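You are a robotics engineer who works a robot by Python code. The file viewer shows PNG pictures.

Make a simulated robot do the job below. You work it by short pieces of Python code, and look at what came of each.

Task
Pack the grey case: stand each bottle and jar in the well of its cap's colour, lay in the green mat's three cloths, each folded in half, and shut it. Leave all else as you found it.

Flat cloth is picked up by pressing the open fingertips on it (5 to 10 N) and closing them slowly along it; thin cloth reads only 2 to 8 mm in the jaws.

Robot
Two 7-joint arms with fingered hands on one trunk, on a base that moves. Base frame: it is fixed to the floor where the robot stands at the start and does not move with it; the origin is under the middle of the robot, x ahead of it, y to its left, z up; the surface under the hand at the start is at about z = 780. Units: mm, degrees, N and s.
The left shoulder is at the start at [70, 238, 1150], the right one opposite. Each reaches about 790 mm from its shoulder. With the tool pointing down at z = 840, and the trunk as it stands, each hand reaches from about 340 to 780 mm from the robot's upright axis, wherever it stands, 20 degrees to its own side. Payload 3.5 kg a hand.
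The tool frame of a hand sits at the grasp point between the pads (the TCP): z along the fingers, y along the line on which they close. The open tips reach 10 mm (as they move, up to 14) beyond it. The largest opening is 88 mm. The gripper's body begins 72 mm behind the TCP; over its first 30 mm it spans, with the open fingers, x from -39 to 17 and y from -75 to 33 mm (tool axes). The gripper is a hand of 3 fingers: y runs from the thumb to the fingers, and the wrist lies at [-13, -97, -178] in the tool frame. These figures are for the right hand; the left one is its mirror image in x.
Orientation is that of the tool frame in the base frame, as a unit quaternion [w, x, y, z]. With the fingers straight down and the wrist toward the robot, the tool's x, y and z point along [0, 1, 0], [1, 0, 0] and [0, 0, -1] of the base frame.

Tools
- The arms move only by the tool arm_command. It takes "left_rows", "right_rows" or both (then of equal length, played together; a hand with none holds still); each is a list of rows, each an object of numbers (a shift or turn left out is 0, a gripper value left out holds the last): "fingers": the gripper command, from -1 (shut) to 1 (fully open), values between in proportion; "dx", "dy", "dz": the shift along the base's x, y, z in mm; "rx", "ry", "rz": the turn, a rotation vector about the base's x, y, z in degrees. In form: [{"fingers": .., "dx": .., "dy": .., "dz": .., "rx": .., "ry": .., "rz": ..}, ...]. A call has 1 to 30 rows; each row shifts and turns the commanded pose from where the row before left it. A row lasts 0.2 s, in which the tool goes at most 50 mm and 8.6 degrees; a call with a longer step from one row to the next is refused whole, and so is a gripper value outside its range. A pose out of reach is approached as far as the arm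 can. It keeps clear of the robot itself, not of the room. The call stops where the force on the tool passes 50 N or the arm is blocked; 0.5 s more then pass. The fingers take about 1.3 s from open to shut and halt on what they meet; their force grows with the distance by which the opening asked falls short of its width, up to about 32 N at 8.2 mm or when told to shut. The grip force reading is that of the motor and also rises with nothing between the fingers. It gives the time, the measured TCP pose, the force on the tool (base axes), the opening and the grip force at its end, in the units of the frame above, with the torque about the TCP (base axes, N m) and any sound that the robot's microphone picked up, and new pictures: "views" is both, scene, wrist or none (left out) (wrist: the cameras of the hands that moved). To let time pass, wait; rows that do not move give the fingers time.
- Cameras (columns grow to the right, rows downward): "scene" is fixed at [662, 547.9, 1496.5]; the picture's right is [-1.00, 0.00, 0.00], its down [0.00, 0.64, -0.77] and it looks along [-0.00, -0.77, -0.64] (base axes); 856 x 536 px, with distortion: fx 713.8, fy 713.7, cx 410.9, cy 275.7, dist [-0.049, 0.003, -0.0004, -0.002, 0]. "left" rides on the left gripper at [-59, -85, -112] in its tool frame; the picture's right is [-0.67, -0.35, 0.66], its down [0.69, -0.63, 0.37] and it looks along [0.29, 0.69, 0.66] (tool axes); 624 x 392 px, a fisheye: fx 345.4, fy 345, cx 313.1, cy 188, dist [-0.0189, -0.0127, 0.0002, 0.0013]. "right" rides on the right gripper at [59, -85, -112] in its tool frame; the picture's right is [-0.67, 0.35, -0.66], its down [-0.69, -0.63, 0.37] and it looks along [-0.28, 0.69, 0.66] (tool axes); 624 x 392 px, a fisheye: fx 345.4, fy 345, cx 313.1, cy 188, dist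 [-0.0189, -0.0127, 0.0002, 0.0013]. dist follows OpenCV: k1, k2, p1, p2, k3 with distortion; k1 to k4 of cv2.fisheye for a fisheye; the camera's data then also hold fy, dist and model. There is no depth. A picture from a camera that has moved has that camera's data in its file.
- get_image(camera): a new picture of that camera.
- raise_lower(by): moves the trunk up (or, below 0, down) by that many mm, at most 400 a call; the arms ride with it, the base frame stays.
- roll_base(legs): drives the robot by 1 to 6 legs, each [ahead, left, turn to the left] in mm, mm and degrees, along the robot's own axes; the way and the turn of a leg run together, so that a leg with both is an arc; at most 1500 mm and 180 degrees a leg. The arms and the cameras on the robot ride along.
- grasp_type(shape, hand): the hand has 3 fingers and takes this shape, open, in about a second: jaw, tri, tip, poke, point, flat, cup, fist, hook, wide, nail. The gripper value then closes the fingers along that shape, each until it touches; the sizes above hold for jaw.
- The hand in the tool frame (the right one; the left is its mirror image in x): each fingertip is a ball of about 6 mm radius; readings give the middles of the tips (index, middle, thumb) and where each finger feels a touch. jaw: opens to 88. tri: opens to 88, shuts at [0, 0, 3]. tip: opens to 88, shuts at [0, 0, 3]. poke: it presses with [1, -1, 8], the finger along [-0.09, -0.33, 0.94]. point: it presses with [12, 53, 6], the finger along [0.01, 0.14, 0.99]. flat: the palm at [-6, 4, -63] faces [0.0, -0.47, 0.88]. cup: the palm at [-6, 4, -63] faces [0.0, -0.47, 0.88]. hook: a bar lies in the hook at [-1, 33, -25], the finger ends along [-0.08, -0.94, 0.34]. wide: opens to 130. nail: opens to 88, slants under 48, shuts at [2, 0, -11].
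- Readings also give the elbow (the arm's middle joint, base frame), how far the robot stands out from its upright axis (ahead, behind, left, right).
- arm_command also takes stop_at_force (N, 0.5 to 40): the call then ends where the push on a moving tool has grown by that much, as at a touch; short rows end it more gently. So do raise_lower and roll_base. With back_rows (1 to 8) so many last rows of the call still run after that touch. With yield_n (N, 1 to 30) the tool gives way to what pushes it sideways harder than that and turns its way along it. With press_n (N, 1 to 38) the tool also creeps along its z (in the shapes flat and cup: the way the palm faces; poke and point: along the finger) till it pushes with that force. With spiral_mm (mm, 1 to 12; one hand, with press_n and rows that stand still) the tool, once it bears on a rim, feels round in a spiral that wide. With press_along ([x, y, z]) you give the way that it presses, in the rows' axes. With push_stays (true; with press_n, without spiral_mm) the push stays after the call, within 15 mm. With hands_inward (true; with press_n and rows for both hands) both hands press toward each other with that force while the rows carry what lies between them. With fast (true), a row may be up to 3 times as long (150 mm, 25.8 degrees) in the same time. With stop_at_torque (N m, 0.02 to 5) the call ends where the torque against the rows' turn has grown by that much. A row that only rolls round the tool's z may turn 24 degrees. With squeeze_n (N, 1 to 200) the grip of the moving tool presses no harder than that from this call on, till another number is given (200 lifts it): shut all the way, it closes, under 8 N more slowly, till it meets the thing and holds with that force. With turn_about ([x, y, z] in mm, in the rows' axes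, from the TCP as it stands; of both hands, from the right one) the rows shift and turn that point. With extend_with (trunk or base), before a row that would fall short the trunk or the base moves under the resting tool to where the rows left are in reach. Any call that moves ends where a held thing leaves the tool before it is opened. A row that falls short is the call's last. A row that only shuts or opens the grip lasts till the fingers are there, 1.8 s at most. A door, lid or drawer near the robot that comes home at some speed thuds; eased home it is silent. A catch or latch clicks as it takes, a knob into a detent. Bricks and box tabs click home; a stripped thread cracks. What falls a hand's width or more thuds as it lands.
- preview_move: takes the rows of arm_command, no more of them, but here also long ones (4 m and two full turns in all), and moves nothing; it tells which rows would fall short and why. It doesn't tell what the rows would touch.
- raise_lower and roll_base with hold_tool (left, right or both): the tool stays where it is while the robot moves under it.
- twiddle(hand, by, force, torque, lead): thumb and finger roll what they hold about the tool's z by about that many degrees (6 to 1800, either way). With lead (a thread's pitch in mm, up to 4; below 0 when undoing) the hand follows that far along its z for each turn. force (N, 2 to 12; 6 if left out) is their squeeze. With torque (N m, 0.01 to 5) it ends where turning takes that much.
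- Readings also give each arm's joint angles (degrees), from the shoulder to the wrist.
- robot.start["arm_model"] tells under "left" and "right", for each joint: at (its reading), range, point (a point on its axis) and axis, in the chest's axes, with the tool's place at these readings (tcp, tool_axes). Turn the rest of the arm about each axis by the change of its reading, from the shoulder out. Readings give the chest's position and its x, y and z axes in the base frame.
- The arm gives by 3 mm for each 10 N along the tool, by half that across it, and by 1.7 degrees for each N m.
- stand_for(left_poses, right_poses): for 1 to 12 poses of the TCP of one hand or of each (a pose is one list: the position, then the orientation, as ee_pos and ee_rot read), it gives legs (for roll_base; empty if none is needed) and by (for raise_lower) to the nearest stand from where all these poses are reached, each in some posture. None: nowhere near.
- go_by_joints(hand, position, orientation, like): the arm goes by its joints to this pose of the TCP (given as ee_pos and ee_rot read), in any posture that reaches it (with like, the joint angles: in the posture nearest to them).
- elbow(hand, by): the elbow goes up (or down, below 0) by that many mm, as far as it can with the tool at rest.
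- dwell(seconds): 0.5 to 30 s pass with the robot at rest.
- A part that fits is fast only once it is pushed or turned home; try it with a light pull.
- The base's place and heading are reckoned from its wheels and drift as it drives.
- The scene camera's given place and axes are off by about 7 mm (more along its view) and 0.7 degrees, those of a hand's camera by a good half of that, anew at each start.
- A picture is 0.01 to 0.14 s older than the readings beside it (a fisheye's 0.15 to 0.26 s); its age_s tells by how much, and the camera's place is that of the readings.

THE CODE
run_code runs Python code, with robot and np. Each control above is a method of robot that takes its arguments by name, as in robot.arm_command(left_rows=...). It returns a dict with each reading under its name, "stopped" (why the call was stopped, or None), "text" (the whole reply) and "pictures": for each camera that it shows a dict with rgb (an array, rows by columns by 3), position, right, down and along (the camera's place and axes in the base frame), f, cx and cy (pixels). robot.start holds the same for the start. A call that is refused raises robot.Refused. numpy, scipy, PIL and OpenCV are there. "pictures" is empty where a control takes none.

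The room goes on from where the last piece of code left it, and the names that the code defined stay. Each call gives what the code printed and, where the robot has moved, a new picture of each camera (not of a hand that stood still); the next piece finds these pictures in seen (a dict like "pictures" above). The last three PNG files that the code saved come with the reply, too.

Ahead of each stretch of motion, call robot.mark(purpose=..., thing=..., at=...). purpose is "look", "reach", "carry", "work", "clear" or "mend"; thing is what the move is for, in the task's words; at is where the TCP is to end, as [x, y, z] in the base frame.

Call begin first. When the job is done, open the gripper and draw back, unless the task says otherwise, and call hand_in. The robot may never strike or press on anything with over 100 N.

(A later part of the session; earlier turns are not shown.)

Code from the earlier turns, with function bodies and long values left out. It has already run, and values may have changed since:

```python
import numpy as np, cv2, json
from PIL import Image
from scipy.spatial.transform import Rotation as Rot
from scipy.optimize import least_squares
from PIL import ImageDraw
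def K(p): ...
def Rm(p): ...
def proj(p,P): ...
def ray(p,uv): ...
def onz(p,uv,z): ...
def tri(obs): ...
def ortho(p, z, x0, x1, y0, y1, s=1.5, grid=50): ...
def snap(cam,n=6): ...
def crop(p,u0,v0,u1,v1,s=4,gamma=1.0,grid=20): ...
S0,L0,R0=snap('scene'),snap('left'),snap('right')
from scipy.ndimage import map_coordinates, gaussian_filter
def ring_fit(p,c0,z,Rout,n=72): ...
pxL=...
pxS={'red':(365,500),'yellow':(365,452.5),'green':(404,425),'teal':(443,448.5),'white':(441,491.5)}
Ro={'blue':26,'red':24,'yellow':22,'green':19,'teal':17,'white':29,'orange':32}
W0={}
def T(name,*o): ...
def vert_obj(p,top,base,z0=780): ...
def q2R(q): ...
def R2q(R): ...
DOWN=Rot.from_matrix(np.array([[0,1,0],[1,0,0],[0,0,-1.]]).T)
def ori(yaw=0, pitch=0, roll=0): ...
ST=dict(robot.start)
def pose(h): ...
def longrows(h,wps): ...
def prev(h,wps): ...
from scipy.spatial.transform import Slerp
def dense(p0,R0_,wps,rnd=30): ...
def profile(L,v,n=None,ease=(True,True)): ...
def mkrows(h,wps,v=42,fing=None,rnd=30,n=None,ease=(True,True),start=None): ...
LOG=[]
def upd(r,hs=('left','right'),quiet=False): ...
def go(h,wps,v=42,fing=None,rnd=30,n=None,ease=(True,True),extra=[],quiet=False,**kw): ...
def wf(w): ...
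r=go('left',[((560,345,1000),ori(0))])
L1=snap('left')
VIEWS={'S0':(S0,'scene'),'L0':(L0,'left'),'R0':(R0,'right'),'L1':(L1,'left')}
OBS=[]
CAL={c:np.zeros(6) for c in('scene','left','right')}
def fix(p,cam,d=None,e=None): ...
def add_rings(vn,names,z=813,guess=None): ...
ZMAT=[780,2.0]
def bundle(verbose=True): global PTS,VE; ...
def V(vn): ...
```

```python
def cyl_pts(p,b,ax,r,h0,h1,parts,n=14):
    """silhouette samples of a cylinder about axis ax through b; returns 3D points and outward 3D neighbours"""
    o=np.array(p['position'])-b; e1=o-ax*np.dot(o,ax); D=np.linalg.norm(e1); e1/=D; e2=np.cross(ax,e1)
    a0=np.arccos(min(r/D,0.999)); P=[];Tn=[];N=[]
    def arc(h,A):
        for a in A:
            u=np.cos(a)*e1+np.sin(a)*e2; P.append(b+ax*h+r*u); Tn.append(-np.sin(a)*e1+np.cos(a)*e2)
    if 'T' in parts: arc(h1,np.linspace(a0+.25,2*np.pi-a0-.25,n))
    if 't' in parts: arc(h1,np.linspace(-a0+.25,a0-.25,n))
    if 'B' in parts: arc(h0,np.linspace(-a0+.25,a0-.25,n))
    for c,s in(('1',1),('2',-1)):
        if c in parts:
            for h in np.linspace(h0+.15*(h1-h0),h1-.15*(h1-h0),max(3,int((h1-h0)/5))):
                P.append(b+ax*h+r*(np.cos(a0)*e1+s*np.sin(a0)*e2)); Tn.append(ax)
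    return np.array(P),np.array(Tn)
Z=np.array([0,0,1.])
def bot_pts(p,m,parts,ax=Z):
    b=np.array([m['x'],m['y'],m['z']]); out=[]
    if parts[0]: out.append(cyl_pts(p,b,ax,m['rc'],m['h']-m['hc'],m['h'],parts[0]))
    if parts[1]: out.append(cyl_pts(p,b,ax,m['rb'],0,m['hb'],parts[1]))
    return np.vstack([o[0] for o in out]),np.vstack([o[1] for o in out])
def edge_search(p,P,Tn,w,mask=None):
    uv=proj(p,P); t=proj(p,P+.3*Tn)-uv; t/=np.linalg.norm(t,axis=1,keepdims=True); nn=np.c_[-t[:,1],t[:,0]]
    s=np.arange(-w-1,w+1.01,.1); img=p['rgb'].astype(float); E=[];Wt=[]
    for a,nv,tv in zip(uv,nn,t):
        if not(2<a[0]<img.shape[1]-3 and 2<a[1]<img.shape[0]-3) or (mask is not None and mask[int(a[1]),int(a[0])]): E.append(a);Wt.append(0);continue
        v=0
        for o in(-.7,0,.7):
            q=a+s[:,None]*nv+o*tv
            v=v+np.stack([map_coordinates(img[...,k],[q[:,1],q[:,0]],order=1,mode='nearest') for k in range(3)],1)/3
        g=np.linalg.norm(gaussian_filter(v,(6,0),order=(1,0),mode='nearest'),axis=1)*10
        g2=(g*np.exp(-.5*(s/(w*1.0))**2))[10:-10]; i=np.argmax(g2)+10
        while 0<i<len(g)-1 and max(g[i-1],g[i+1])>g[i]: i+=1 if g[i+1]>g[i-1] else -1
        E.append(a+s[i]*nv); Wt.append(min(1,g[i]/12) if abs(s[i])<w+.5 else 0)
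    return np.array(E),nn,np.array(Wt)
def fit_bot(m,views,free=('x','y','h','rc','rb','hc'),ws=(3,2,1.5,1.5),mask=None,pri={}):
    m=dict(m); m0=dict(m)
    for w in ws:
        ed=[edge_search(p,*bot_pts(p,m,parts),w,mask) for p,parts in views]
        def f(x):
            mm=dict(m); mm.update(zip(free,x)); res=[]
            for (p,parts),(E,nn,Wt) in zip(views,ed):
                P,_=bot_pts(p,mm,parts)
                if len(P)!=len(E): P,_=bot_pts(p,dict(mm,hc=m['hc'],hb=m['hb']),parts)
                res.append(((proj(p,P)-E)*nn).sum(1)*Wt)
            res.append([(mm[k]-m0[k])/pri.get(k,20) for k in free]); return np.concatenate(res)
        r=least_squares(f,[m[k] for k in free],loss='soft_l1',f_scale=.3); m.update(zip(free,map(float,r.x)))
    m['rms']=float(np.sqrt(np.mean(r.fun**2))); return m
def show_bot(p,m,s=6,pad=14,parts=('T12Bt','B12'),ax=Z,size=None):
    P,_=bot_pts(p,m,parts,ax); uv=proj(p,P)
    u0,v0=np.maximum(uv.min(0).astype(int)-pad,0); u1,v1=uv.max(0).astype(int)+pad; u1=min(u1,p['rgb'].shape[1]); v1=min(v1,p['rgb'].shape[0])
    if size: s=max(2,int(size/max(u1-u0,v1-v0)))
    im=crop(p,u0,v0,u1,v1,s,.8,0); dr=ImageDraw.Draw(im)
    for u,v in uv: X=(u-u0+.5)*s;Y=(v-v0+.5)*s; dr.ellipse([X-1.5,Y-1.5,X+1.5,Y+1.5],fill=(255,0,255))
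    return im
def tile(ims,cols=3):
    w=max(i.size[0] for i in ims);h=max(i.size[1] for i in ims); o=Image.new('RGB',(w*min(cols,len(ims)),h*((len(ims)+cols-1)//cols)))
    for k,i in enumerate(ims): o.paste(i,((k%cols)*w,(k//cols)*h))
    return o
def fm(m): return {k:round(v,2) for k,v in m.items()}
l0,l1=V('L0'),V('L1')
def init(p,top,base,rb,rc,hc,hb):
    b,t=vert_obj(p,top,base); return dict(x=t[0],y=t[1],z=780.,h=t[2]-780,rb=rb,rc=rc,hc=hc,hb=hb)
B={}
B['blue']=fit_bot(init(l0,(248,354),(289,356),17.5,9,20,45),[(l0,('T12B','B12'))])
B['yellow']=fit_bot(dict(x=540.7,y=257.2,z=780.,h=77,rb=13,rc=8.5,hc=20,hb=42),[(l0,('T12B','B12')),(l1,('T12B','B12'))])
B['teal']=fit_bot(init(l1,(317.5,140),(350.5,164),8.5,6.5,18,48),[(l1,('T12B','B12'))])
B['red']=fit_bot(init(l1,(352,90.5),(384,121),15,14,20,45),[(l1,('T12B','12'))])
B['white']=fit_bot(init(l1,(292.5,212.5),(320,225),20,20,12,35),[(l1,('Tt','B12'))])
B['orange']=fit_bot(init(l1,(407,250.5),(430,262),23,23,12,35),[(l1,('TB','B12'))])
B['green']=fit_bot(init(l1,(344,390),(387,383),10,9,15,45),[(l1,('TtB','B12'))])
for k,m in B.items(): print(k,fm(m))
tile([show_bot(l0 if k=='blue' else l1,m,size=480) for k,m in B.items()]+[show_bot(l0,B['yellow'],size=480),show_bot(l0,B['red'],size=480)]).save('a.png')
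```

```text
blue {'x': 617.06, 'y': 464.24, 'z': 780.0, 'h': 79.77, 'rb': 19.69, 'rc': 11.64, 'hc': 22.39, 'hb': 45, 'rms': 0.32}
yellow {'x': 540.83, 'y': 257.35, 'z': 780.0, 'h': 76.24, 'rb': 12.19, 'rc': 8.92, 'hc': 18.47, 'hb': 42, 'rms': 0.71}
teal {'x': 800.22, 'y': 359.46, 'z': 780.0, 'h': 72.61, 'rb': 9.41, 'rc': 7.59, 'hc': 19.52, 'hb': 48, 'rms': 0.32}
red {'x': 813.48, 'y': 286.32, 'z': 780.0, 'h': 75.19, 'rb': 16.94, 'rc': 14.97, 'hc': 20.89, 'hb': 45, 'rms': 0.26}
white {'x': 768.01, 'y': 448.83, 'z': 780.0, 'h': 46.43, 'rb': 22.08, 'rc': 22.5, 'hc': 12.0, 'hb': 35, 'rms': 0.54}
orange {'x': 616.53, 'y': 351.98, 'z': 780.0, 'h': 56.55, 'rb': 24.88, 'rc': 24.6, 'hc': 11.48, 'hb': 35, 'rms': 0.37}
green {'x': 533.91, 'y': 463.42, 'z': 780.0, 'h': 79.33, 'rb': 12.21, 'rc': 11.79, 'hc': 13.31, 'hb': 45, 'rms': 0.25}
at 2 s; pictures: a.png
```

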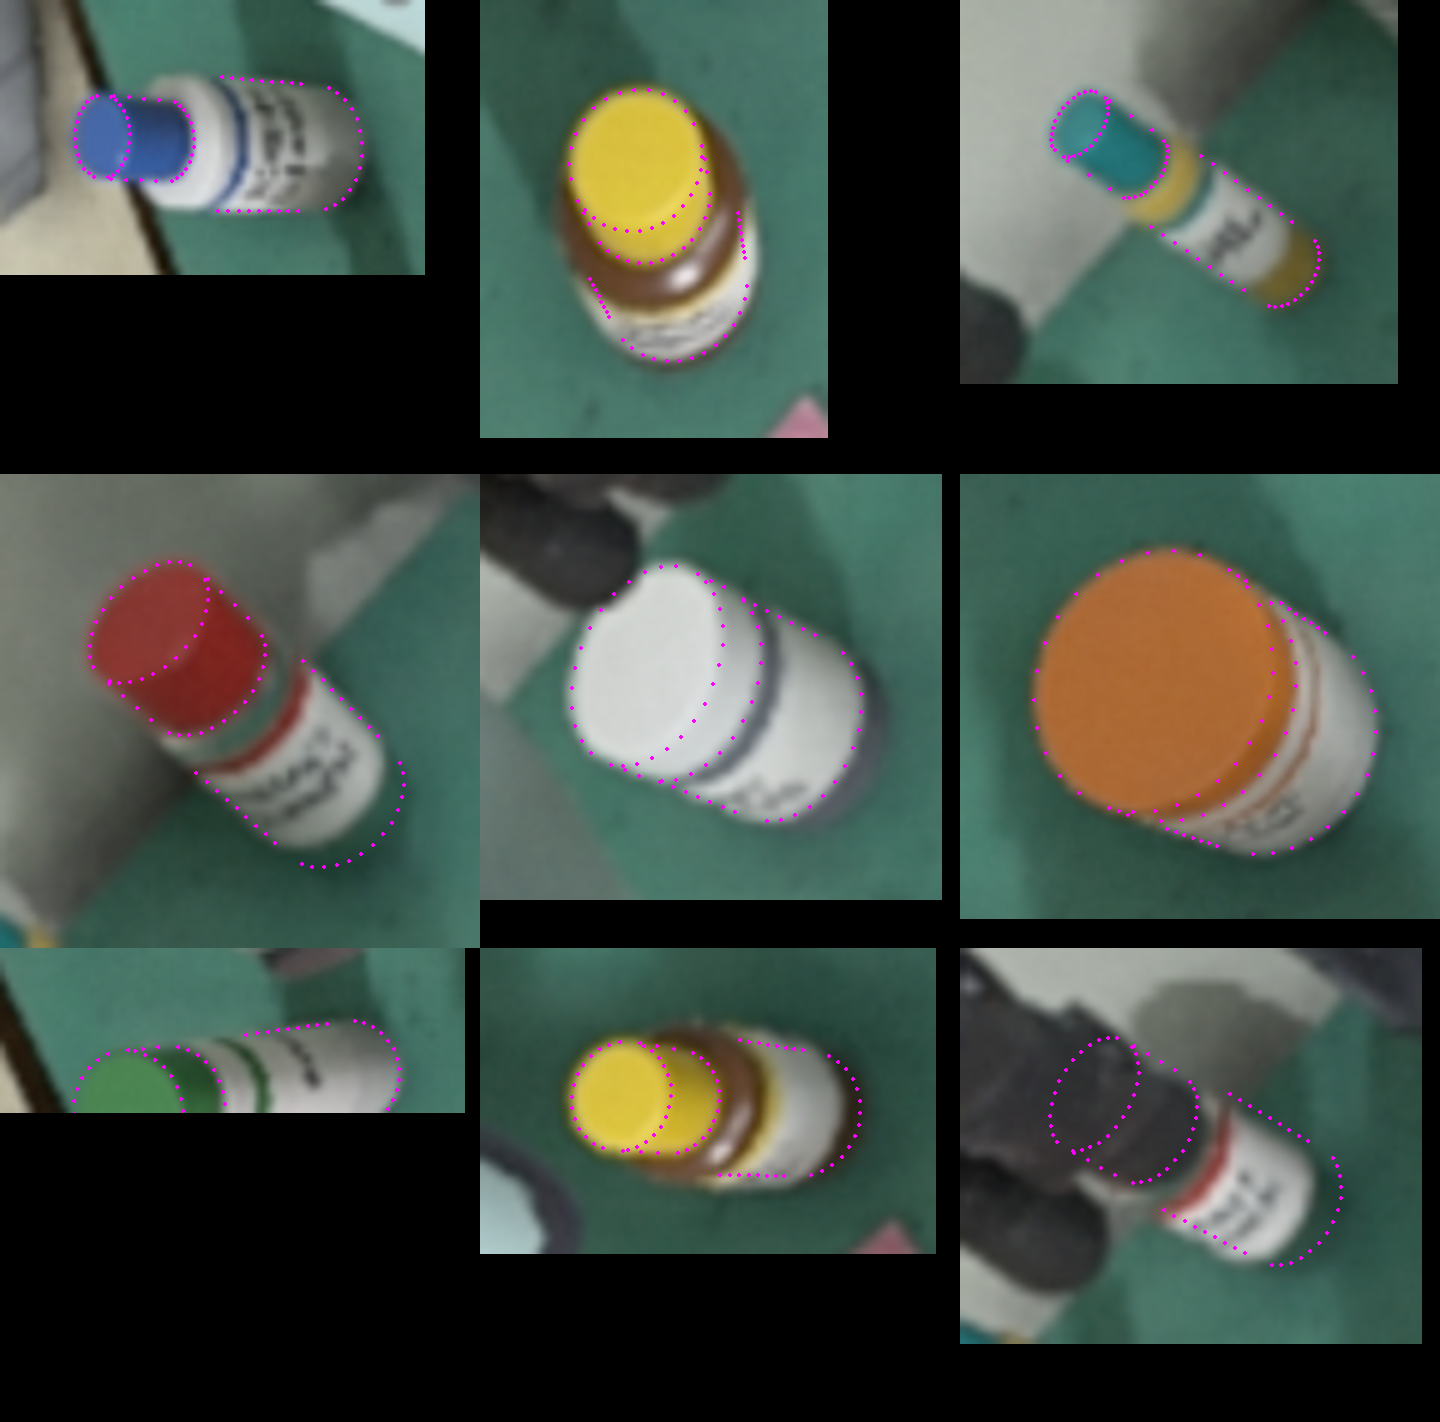

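```python
robot.mark(purpose='reach',thing='blue-capped bottle',at=[617,462.5,851])
r=go('left',[((617,462.5,935),ori(0)),((617,462.5,893),ori(0))],fing=wf(56),rnd=40)
L2=snap('left'); VIEWS['L2']=(L2,'left'); l2=V('L2')
Image.fromarray(L2['rgb']).resize((1248,784),Image.LANCZOS).save('a.png')
tile([show_bot(l2,B[k],size=480) for k in('blue','white','orange','red','teal')]).save('b.png')
print(r['left_fingertips'])
```

```text
left t 4.0 pos [617.6, 463.1, 892.6] roll,pitch,yaw [ 0.  -0.2  0. ] F [0.0, -0.2, 1.5] w 55.1 g 0.1 q [42.4, 43.6, 7.3, 69.6, 66.6, -89.2, 19.0] elb [248.0, 423.0, 990.0]
  stopped: None {"left joints allow a turn about the tool's z of": [50.0, -110.0]}
[[-4.5, 34.3, 3.7], [9.4, 33.7, 2.8], [-0.2, -35.0, 2.2]]
at 4 s; pictures: scene, left, a.png, b.png
```

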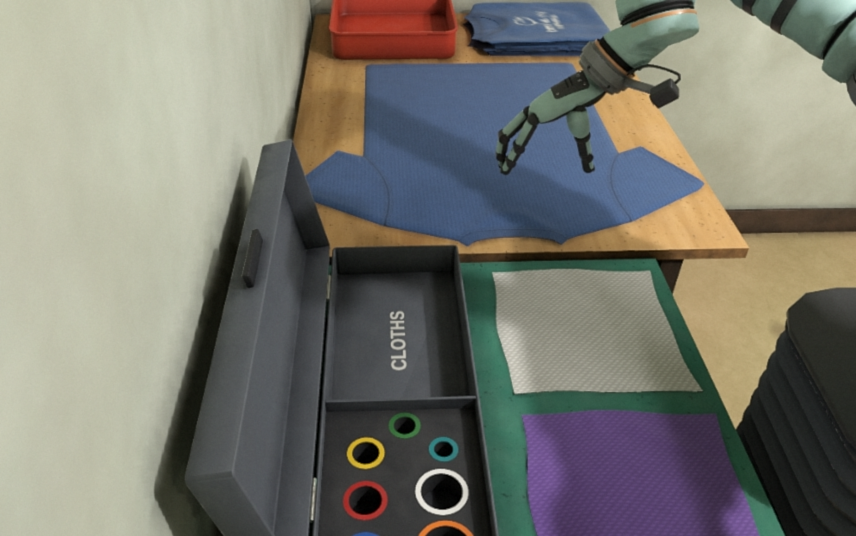

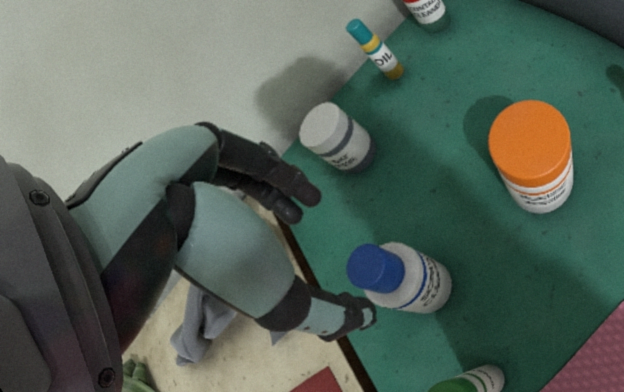

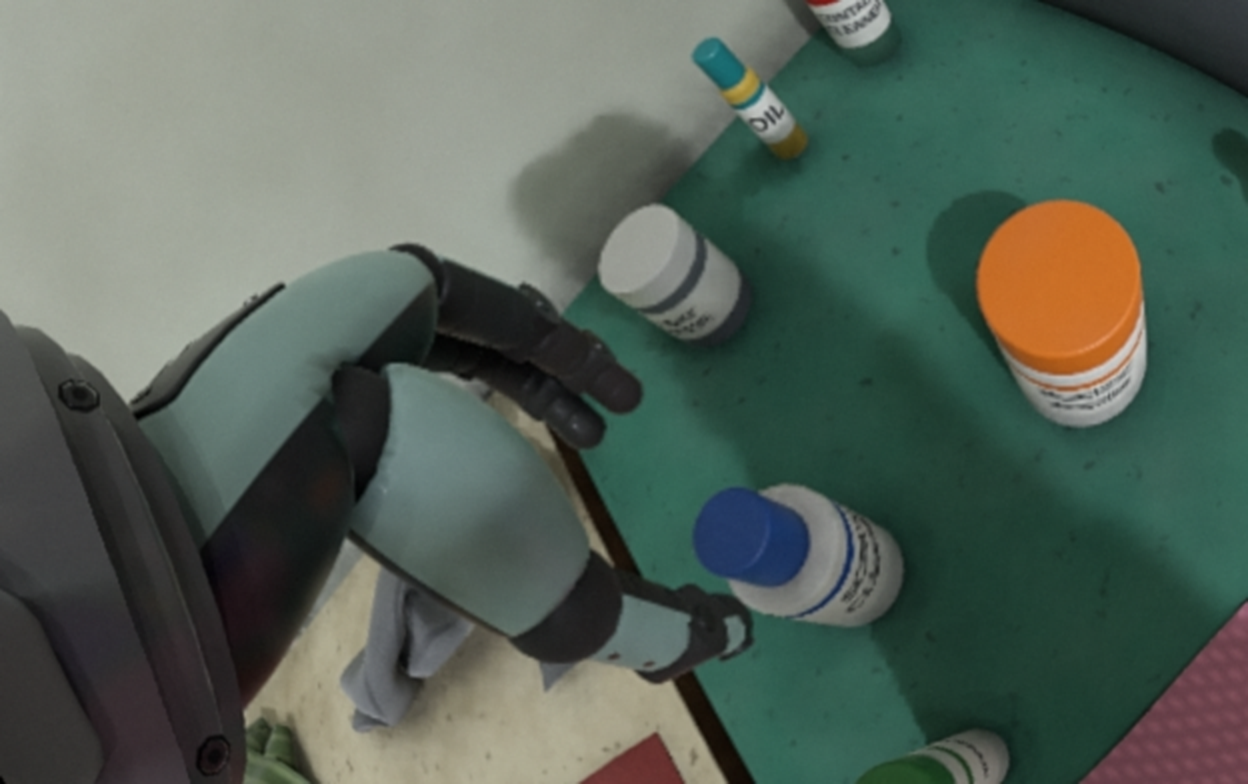

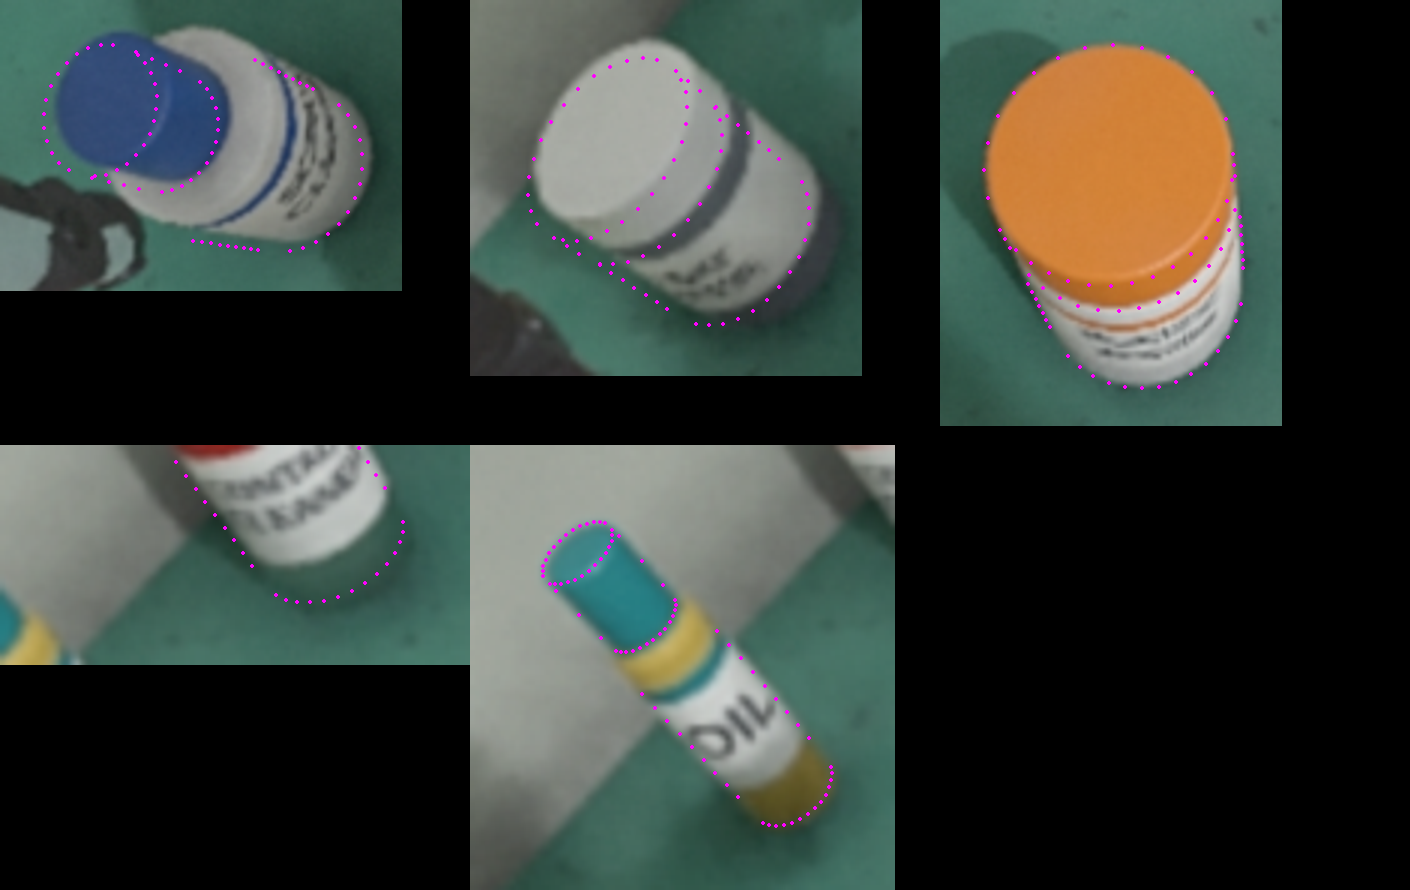

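```python
fr=('x','y','z','h','rc','rb','hc')
m=fit_bot(dict(B['blue'],y=461.5),[(l2,('T12B','B12'))],ws=(4,3,2,1.5)); print('blue l2 only',fm(m))
m=fit_bot(m,[(l2,('T12B','B12')),(l0,('T12B','B12'))],free=fr); print('blue both',fm(m)); B['blue']=m
m=fit_bot(dict(B['white'],x=757,y=444,h=57),[(l2,('T','12')),(l1,('T','12'))],free=('x','y','h','rc','rb'),ws=(5,3,2,1.5)); print('white',fm(m)); B['white']=m
for k,pa in(('orange',('TB','B12')),('teal',('T12B','B12'))):
    m=fit_bot(B[k],[(l2,pa),(l1,pa)],free=fr); print(k,fm(m)); B[k]=m
m=fit_bot(B['green'],[(l2,('T12B','B12')),(l1,('T12B','B12'))],free=fr); print('green',fm(m)); B['green']=m
tile([show_bot(l2,B[k],size=480) for k in('blue','white','orange','green','teal')]+[show_bot(l0,B['blue'],size=480)]).save('b.png')
```

```text
blue l2 only {'x': 617.2, 'y': 461.13, 'z': 780.0, 'h': 79.5, 'rb': 19.23, 'rc': 11.77, 'hc': 22.15, 'hb': 45, 'rms': 0.31}
blue both {'x': 614.89, 'y': 459.59, 'z': 785.31, 'h': 78.23, 'rb': 18.7, 'rc': 11.43, 'hc': 21.74, 'hb': 45, 'rms': 0.44}
white {'x': 758.32, 'y': 443.22, 'z': 780.0, 'h': 55.71, 'rb': 21.53, 'rc': 21.4, 'hc': 12.0, 'hb': 35, 'rms': 0.43}
orange {'x': 616.71, 'y': 351.84, 'z': 780.57, 'h': 56.02, 'rb': 24.54, 'rc': 24.31, 'hc': 11.48, 'hb': 35, 'rms': 0.46}
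teal {'x': 800.53, 'y': 359.45, 'z': 779.15, 'h': 72.83, 'rb': 9.38, 'rc': 7.62, 'hc': 19.77, 'hb': 48, 'rms': 0.46}
green {'x': 535.11, 'y': 461.18, 'z': 781.16, 'h': 77.9, 'rb': 11.66, 'rc': 11.42, 'hc': 10.95, 'hb': 45, 'rms': 0.62}
at 4 s; pictures: b.png
```

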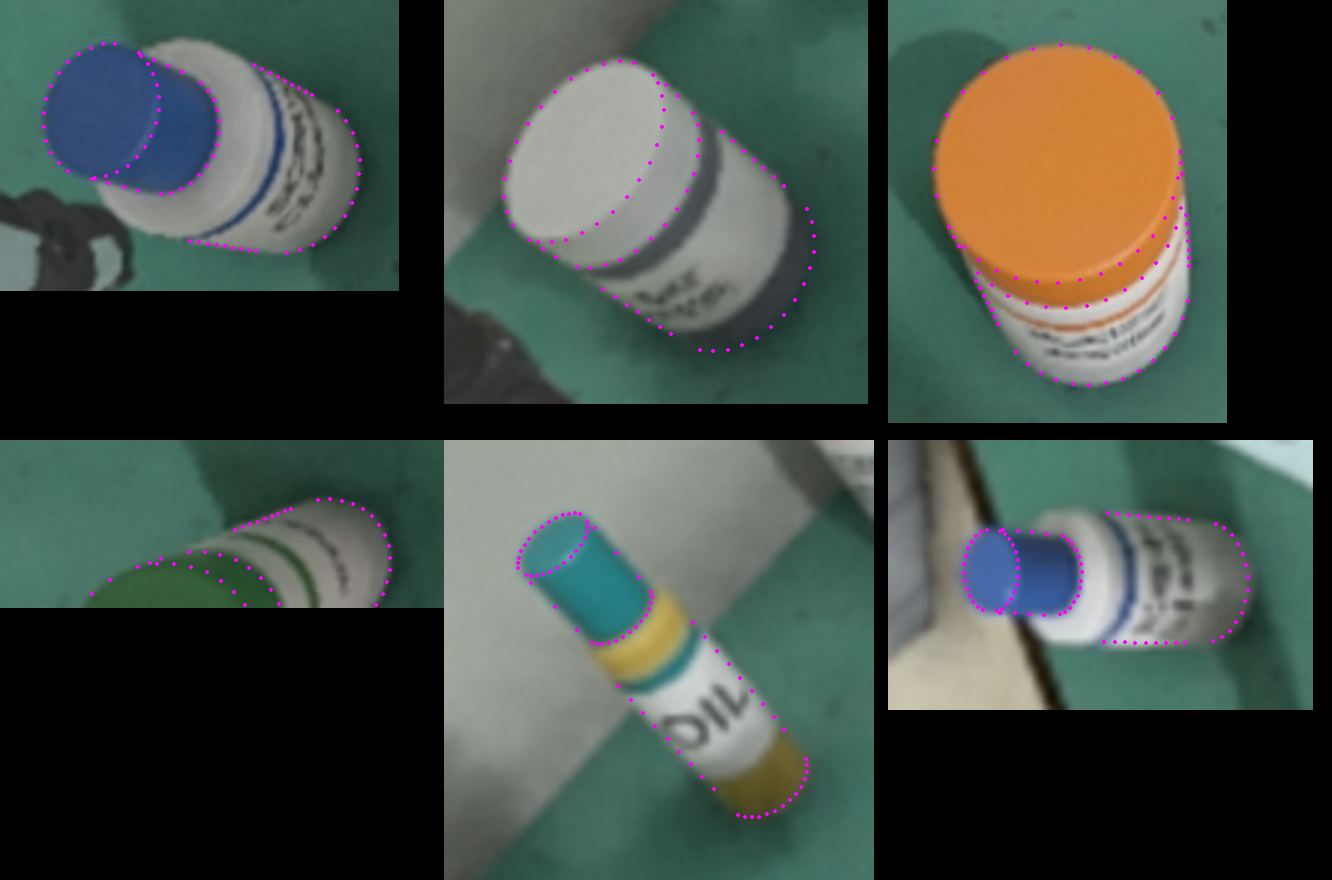

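```python
def show_tips(p,h,st=None,s=6):
    st=st or ST; P=np.array(st[h+'_ee_pos'])+q2R(st[h+'_ee_rot']).apply(st[h+'_fingertips']); uv=proj(p,P)
    u0,v0=(uv.min(0)-40).astype(int); u1,v1=(uv.max(0)+40).astype(int); u0=max(u0,0);v0=max(v0,0);v1=min(v1,p['rgb'].shape[0]);u1=min(u1,p['rgb'].shape[1])
    im=crop(p,u0,v0,u1,v1,s,.6,0); dr=ImageDraw.Draw(im)
    for X in P:
        d=X-p['position']; d/=np.linalg.norm(d); e1=np.cross(d,[.1,.2,1]); e1/=np.linalg.norm(e1); e2=np.cross(d,e1)
        a=np.linspace(0,2*np.pi,30)[:,None]
        for u,v in proj(p,X+6*(np.cos(a)*e1+np.sin(a)*e2)):
            x=(u-u0+.5)*s;y=(v-v0+.5)*s; dr.ellipse([x-1.5,y-1.5,x+1.5,y+1.5],fill=(255,0,255))
    return im
tile([show_tips(l2,'left',s=5),show_tips(l1,'left',LOG[0],s=4)]).save('a.png')
tile([show_tips(V('R0'),'right',robot.start,s=4),show_tips(V('S0'),'right',robot.start,s=4),show_tips(V('S0'),'left',robot.start,s=4)],2).save('b.png')
```

```text
at 4 s; pictures: a.png
```

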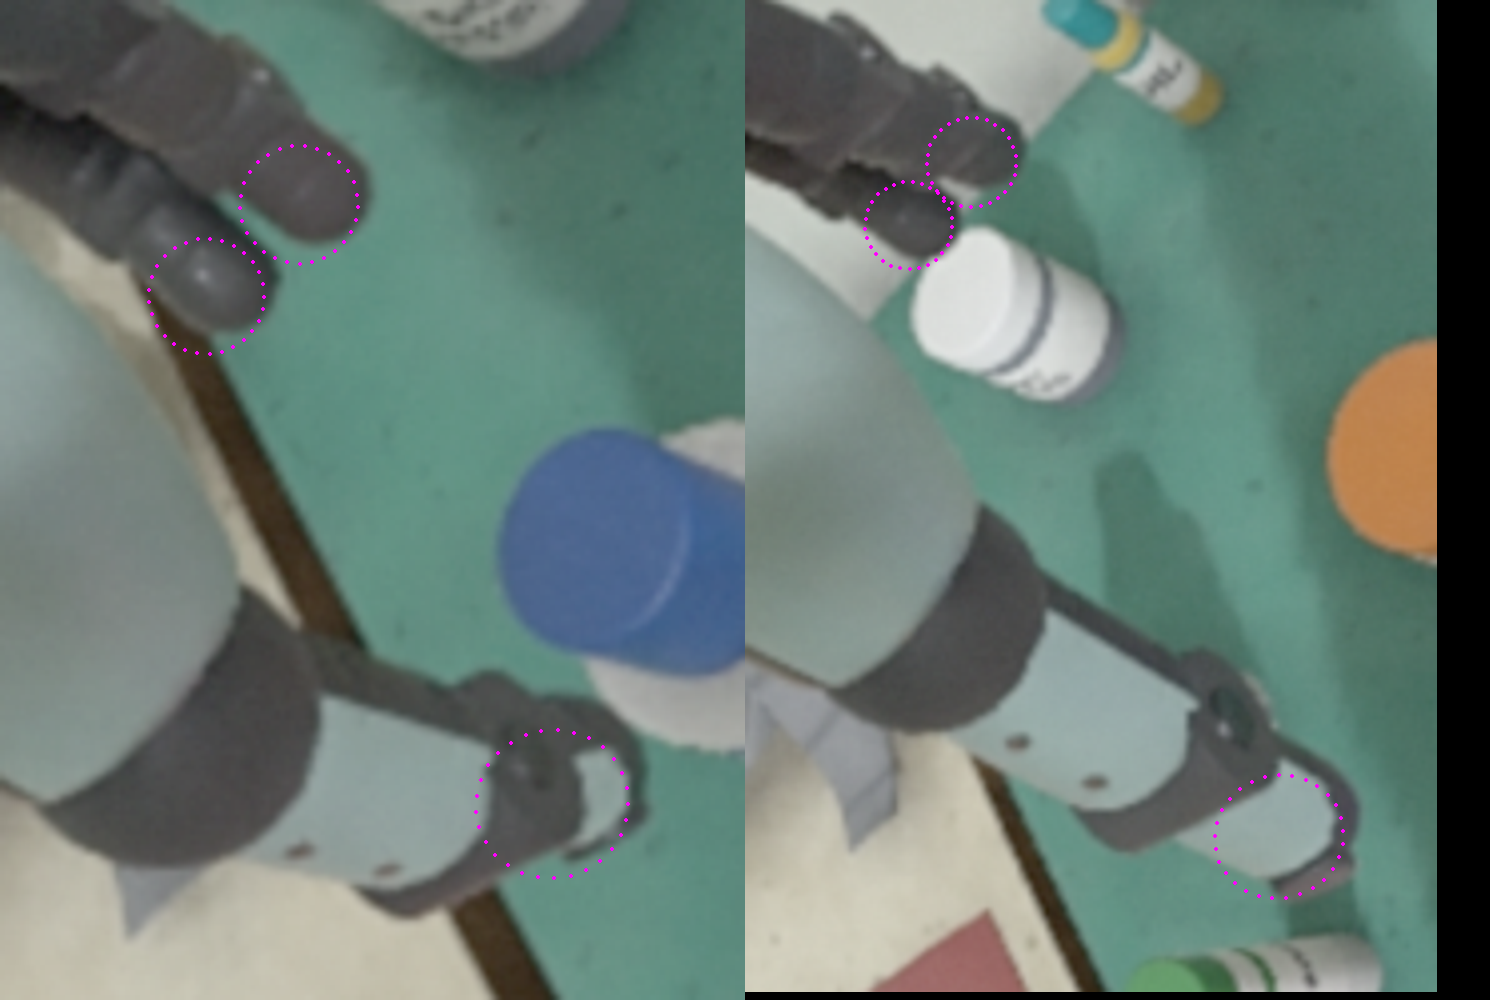

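View /workdir/runs/start0/b.png

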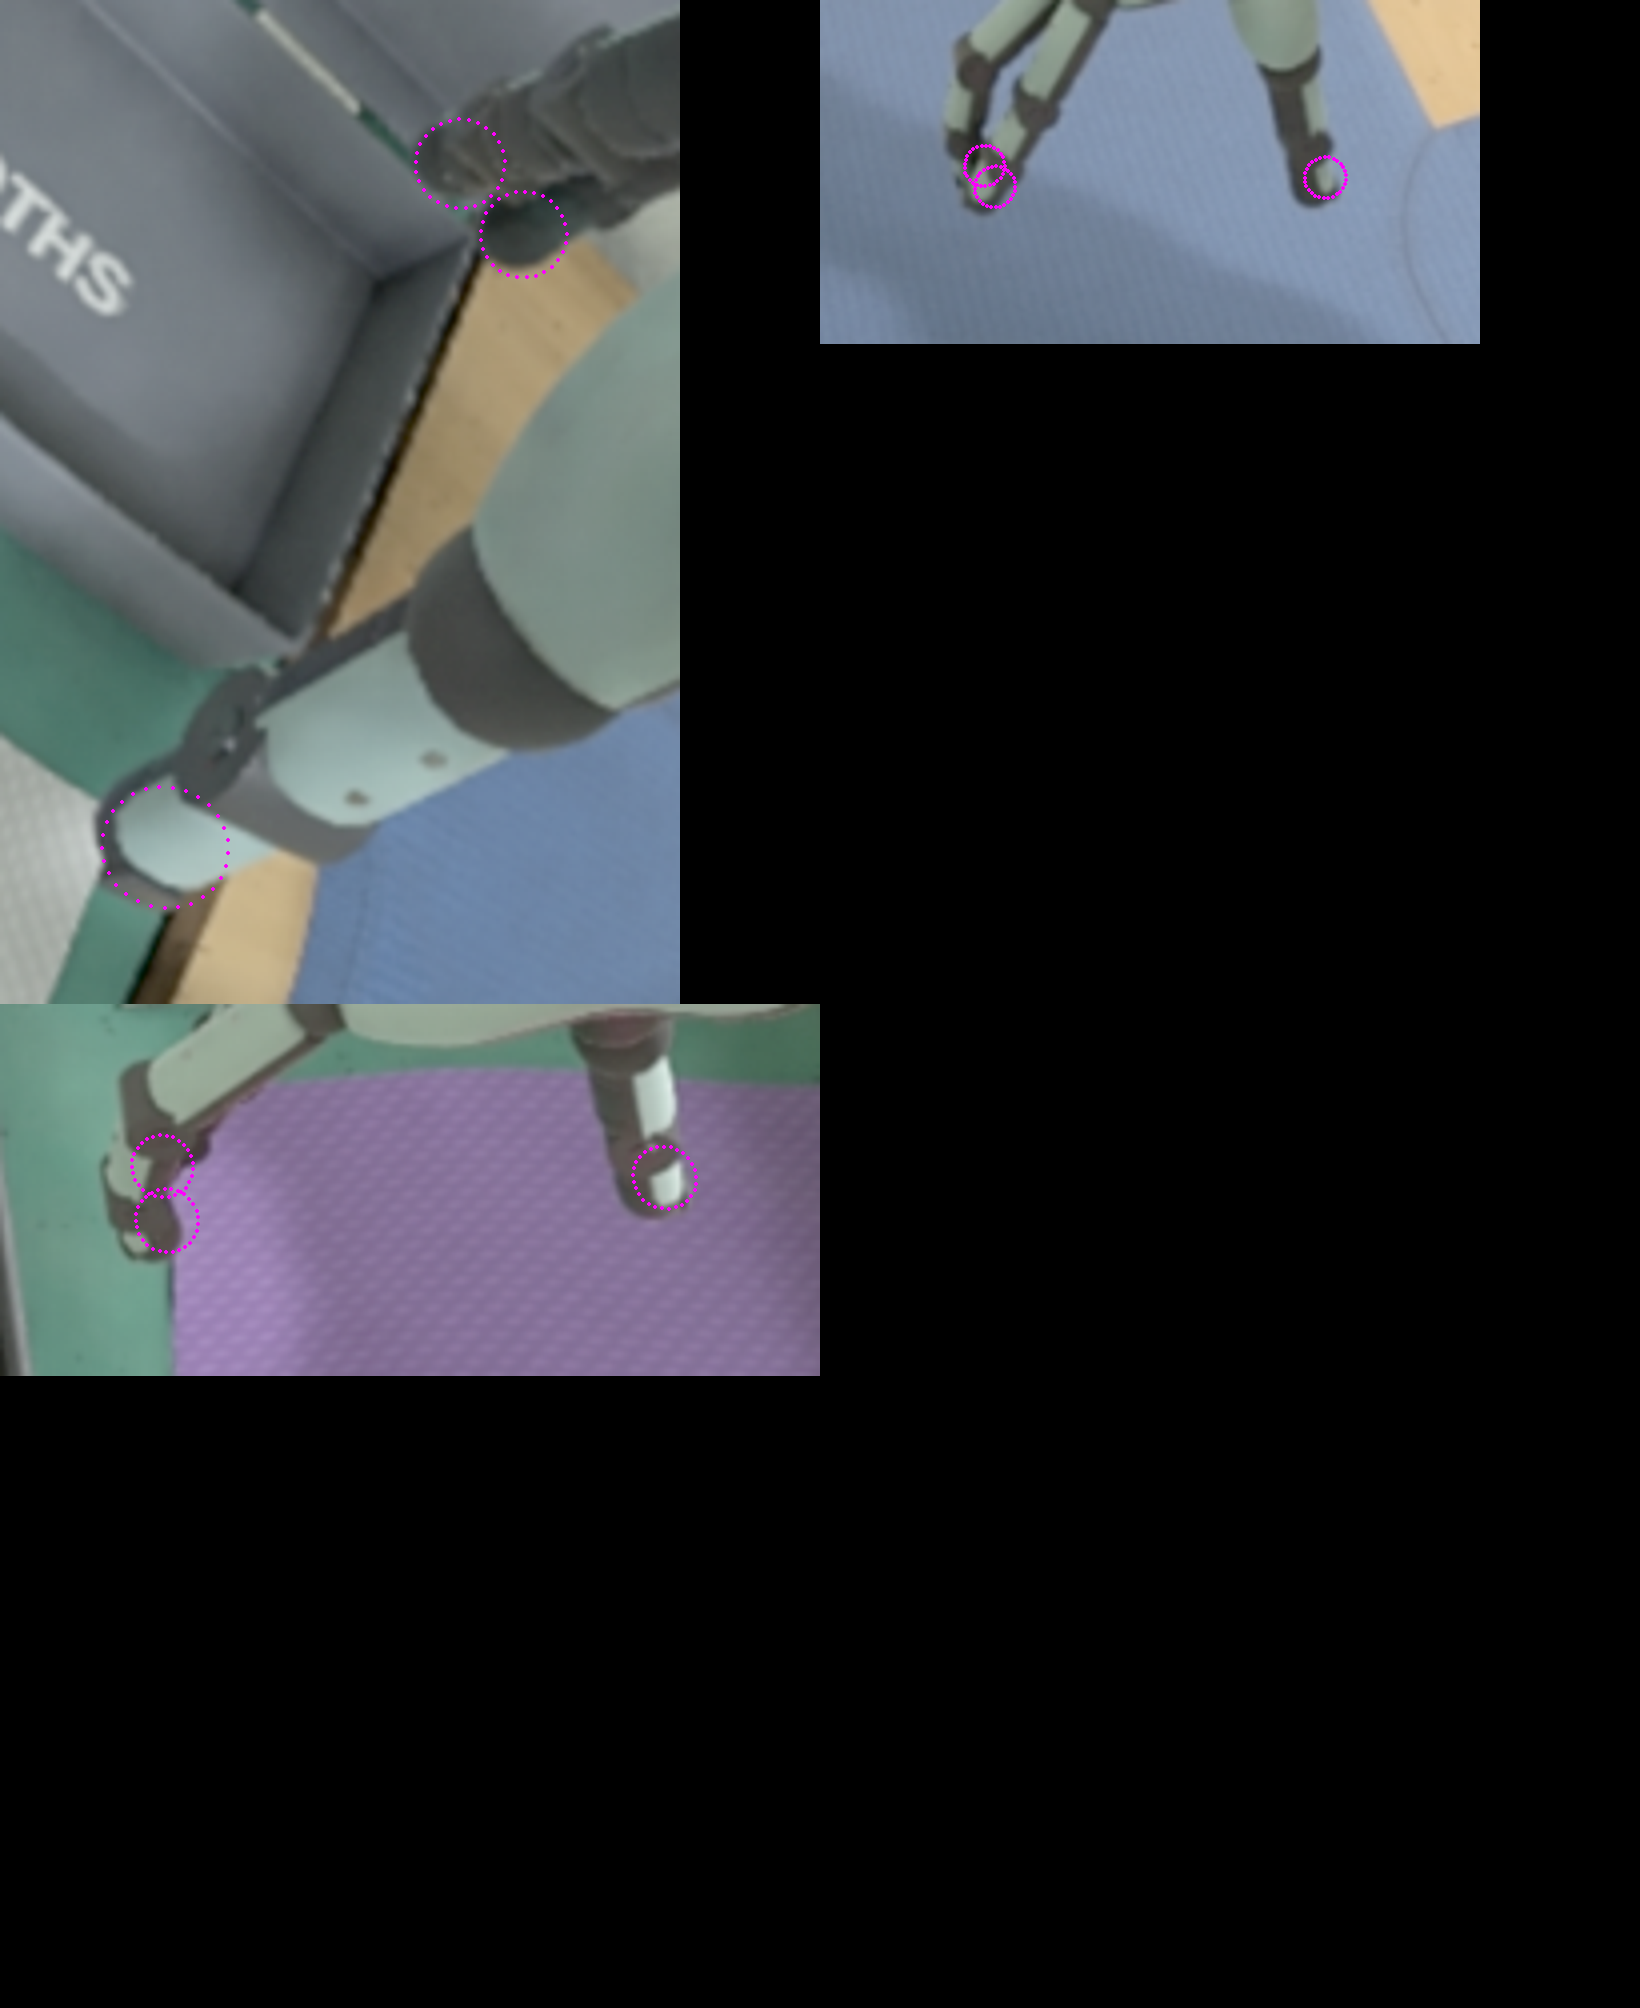

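```python
KNOWN=[]
def tipsW(st,h): return np.array(st[h+'_ee_pos'])+q2R(st[h+'_ee_rot']).apply(st[h+'_fingertips'])
for vn,st,h,off in(('L2',ST,'left',(2.3,-3.2)),('R0',robot.start,'right',(0.3,-1.2)),('S0',robot.start,'right',(-2.7,1.5)),('S0',robot.start,'left',(-3,1.8))):
    P=tipsW(st,h); uv=proj(V(vn),P)+off
    for X,u in zip(P,uv): KNOWN.append((vn,X,u,1.5))
def topc(p,m): return proj(p,[m['x'],m['y'],m['z']+m['h']])[0]
for k,vs in(('blue',('L0','L2')),('orange',('L1','L2')),('teal',('L1','L2')),('white',('L1','L2'))):
    for vn in vs:
        m=fit_bot(B[k],[(V(vn),('T12B' if k in('blue','teal') else 'TB',''))],free=('x','y','rc'),ws=(2,1.5,1.5)); OBS.append((vn,k+'top',topc(V(vn),m),0.25))
def bundle(verbose=True):
    global PTS,VE
    pts=sorted({o[1] for o in OBS}); vs=[v for v in VIEWS if VIEWS[v][1]!='scene']; cams=list(CAL)
    X0=[]
    for k in pts:
        oo=[(fix(*VIEWS[o[0]]),o[2]) for o in OBS if o[1]==k]; X0.append(tri(oo)[0] if len(oo)>1 else onz(oo[0][0],oo[0][1],782))
    x0=np.r_[np.concatenate([CAL[c] for c in cams]),np.zeros(6*len(vs)),np.ravel(X0),813]
    def un(x):
        C={c:x[6*i:6*i+6] for i,c in enumerate(cams)}; E={v:x[18+6*i:24+6*i] for i,v in enumerate(vs)}
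        X=dict(zip(pts,x[18+6*len(vs):-1].reshape(-1,3))); return C,E,X
    def f(x):
        C,E,X=un(x); res=[]
        for v,(p,c) in VIEWS.items():
            oo=[o for o in OBS if o[0]==v]
            if oo:
                uv=proj(fix(p,c,C[c],E.get(v)),[X[o[1]] for o in oo])
                res.append(((uv-np.array([o[2] for o in oo]))/np.array([o[3] for o in oo])[:,None]).ravel())
            kk=[o for o in KNOWN if o[0]==v]
            if kk: res.append(((proj(fix(p,c,C[c]),[o[1] for o in kk])-np.array([o[2] for o in kk]))/kk[0][3]).ravel())
        for c in cams: res.append(C[c]/(np.r_[[4.5]*3,[.45]*3]*(1 if c=='scene' else .55)))
        for v in vs: res.append(E[v]/np.r_[[.6]*3,[.12]*3])
        res.append([(X[k][2]-x[-1])/.1 for k in pxL])
        res.append([(X[k][2]-ZMAT[0]-1.5)/ZMAT[1] for k in('pink','purple','wc','pc')])
        return np.concatenate(res)
    r=least_squares(f,x0,loss='soft_l1',f_scale=2); C,E,X=un(r.x); CAL.update(C); PTS=X; VE=E
    if verbose:
        print('cost',round(r.cost,1),{c:v.round(2).tolist() for c,v in C.items()}); print({v:e.round(2).tolist() for v,e in E.items()}); print({k:v.round(1).tolist() for k,v in X.items()})
bundle()
l0,l1,l2=V('L0'),V('L1'),V('L2')
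m=fit_bot(dict(B['blue'],z=780,h=79.5,x=617,y=462),[(l2,('T12B','B12'))],ws=(4,3,2,1.5)); print('blue l2',fm(m)); B['blue']=m
```

```text
cost 17.9 {'scene': [0.52, -3.92, 2.1, 0.16, 0.13, 0.54], 'left': [-0.49, 1.12, -1.66, -0.17, -0.21, -0.1], 'right': [0.11, -1.39, -3.19, -0.11, -0.0, 0.18]}
{'L0': [-0.19, -0.33, 0.18, -0.03, 0.01, -0.06], 'R0': [-0.29, 0.03, 0.29, -0.03, -0.01, 0.03], 'L1': [0.18, -0.12, -0.21, -0.04, 0.01, -0.05], 'L2': [-0.11, 0.1, 0.05, 0.01, -0.01, 0.01]}
{'blue': [706.4, 177.3, 816.7], 'bluetop': [614.0, 461.1, 863.8], 'green': [667.4, 11.1, 816.7], 'hl1': [763.4, 100.2, 837.5], 'hl2': [761.2, 149.3, 836.5], 'hr1': [775.2, -187.3, 838.7], 'hr2': [778.1, -239.9, 836.9], 'lidl': [800.6, 216.7, 1019.2], 'lidr': [822.6, -303.6, 1021.0], 'orange': [622.9, 168.7, 816.7], 'orangetop': [615.7, 352.5, 836.8], 'pc': [517.5, -33.0, 781.9], 'pink': [509.6, 253.5, 781.7], 'purple': [513.2, 214.4, 781.7], 'red': [709.0, 112.6, 816.8], 'teal': [622.1, 45.0, 816.7], 'tealtop': [801.1, 360.0, 851.9], 'wc': [525.4, -66.6, 782.7], 'white': [625.7, 101.0, 816.7], 'whitetop': [759.6, 444.6, 834.7], 'ycap': [539.3, 257.7, 858.2], 'yellow': [711.6, 50.9, 816.7]}
blue l2 {'x': 616.15, 'y': 462.56, 'z': 780, 'h': 80.0, 'rb': 19.33, 'rc': 11.83, 'hc': 22.28, 'hb': 45, 'rms': 0.33}
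at 4 s; pictures: none, as the robot has not moved
```

```python
robot.mark(purpose='reach',thing='blue-capped bottle',at=[615.5,460.5,852])
r=go('left',[((615.5,460.5,852),ori(0))],v=25,fing=wf(42),extra=[dict(fingers=-1)],squeeze_n=16)
print(r['text'][:700])
L3=snap('left'); l3=fix(L3,'left')
tile([show_bot(l3,B['blue'],size=700,pad=40)]).save('a.png')
```

```text
left t 6.3 pos [615.6, 460.0, 852.1] roll,pitch,yaw [0.  0.3 0. ] F [-0.4, -0.4, 0.7] w 15.5 g 16.1 q [39.6, 40.7, 7.7, 68.3, 62.6, -83.0, 15.0] elb [239.0, 415.0, 971.0]
  stopped: None {'left_touch': [[-3.0, 8.8, 4.2], [7.9, 8.8, 3.6], [0.5, -12.9, 2.7]], "left joints allow a turn about the tool's z of": [50.0, -110.0]}
t: 6.3
left_ee_pos: [615.6, 460.0, 852.1]
left_ee_rot: [0.002, 0.707, 0.707, 0.002]
left_force: [-0.4, -0.4, 0.7]
left_torque: [-0.01, -0.01, -0.04]
left_width: 15.5
left_gripper_force: 16.1
left_shape: jaw
left_fingertips: [[-5.5, 11.1, 3.3], [8.4, 12.2, 4.3], [0.3, -17.2, 2.8]]
left_touch: [[-3.0, 8.8, 4.2], [7.9, 8.8, 3.6], [0.5, -12.9, 2.7]]
left_joint angles: [39.6, 40.7, 7.7, 68.3, 62.6, -83.0, 15.0]
left_elbow: [239.0, 415.0, 971.0]
right_ee_pos: [500.4, -185.9, 1055.7]
right_ee_rot: [0.0, 0.708, 0.706, -0.001]
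right_force: [-1.8, 0.5, -0.9]
right_torque: [0.0, -0.35, 0.04]
right_width: 87.7
right_gripper_force: 0.0
right_shape: jaw
right_fingertips: [[5.2, 48.7, 1.8], [-9.4, 50.2, 3.
at 6 s; pictures: scene, left, a.png
```

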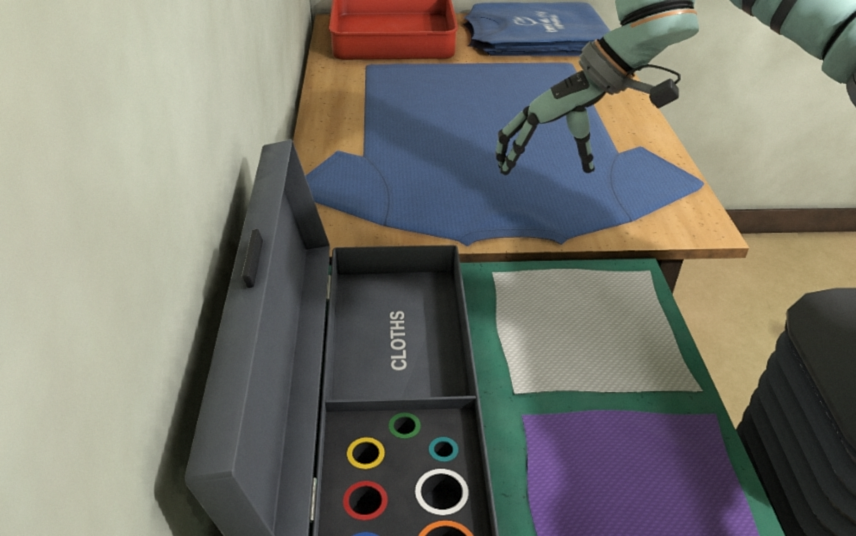

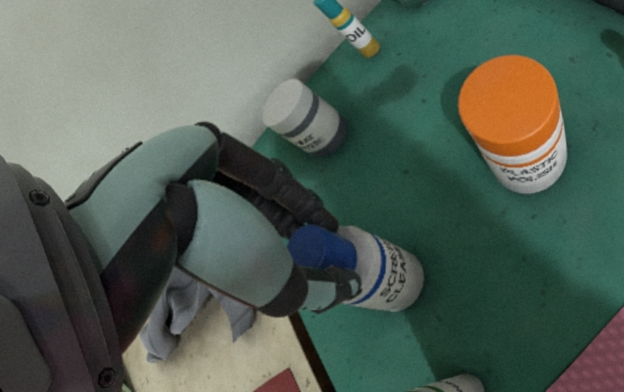

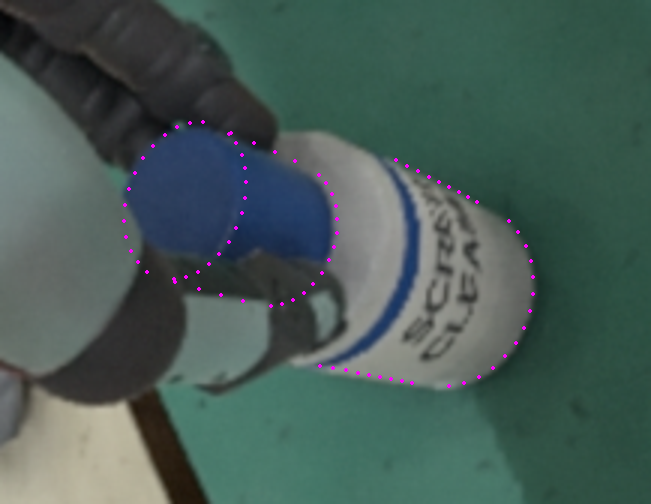

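```python
def touch_centre(h='left'):
    t=np.array(ST[h+'_touch'],float)[:,:2]
    r=least_squares(lambda q:np.linalg.norm(t-q[:2],axis=1)-q[2],[2,0,12]); return r.x
print(touch_centre())
GR={'blue':dict(tcp=np.array(ST['left_ee_pos']),R=q2R(ST['left_ee_rot']),img=L3)}
robot.mark(purpose='carry',thing='blue-capped bottle',at=[706,175,856])
r=go('left',[((618,460,945),ori(0)),((706,175,945),ori(0)),((706,175,897),ori(0))],rnd=28)
L4=snap('left'); R4=snap('right'); VIEWS['L4']=(L4,'left')
crop(L4,250,170,500,370,5,.7,10).save('a.png'); crop(R4,0,0,200,120,5,.7,10).save('b.png')
```

```text
[ 2.45       -1.45322581 11.61168116]
left t 9.9 pos [705.8, 175.6, 897.9] roll,pitch,yaw [ 0.2 -0.   0. ] F [-0.9, 0.5, 0.2] w 12.6 g 15.9 q [64.4, 19.8, -15.2, 58.5, 44.8, -86.9, 46.3] elb [338.0, 274.0, 1014.0]
  stopped: None {'left_touch': [[-4.9, 7.6, 4.0], [9.7, 9.4, 3.4], [-0.1, -12.0, 1.2]], "left joints allow a turn about the tool's z of": [50.0, -50.0]}
at 10 s; pictures: scene, left, a.png, b.png
```

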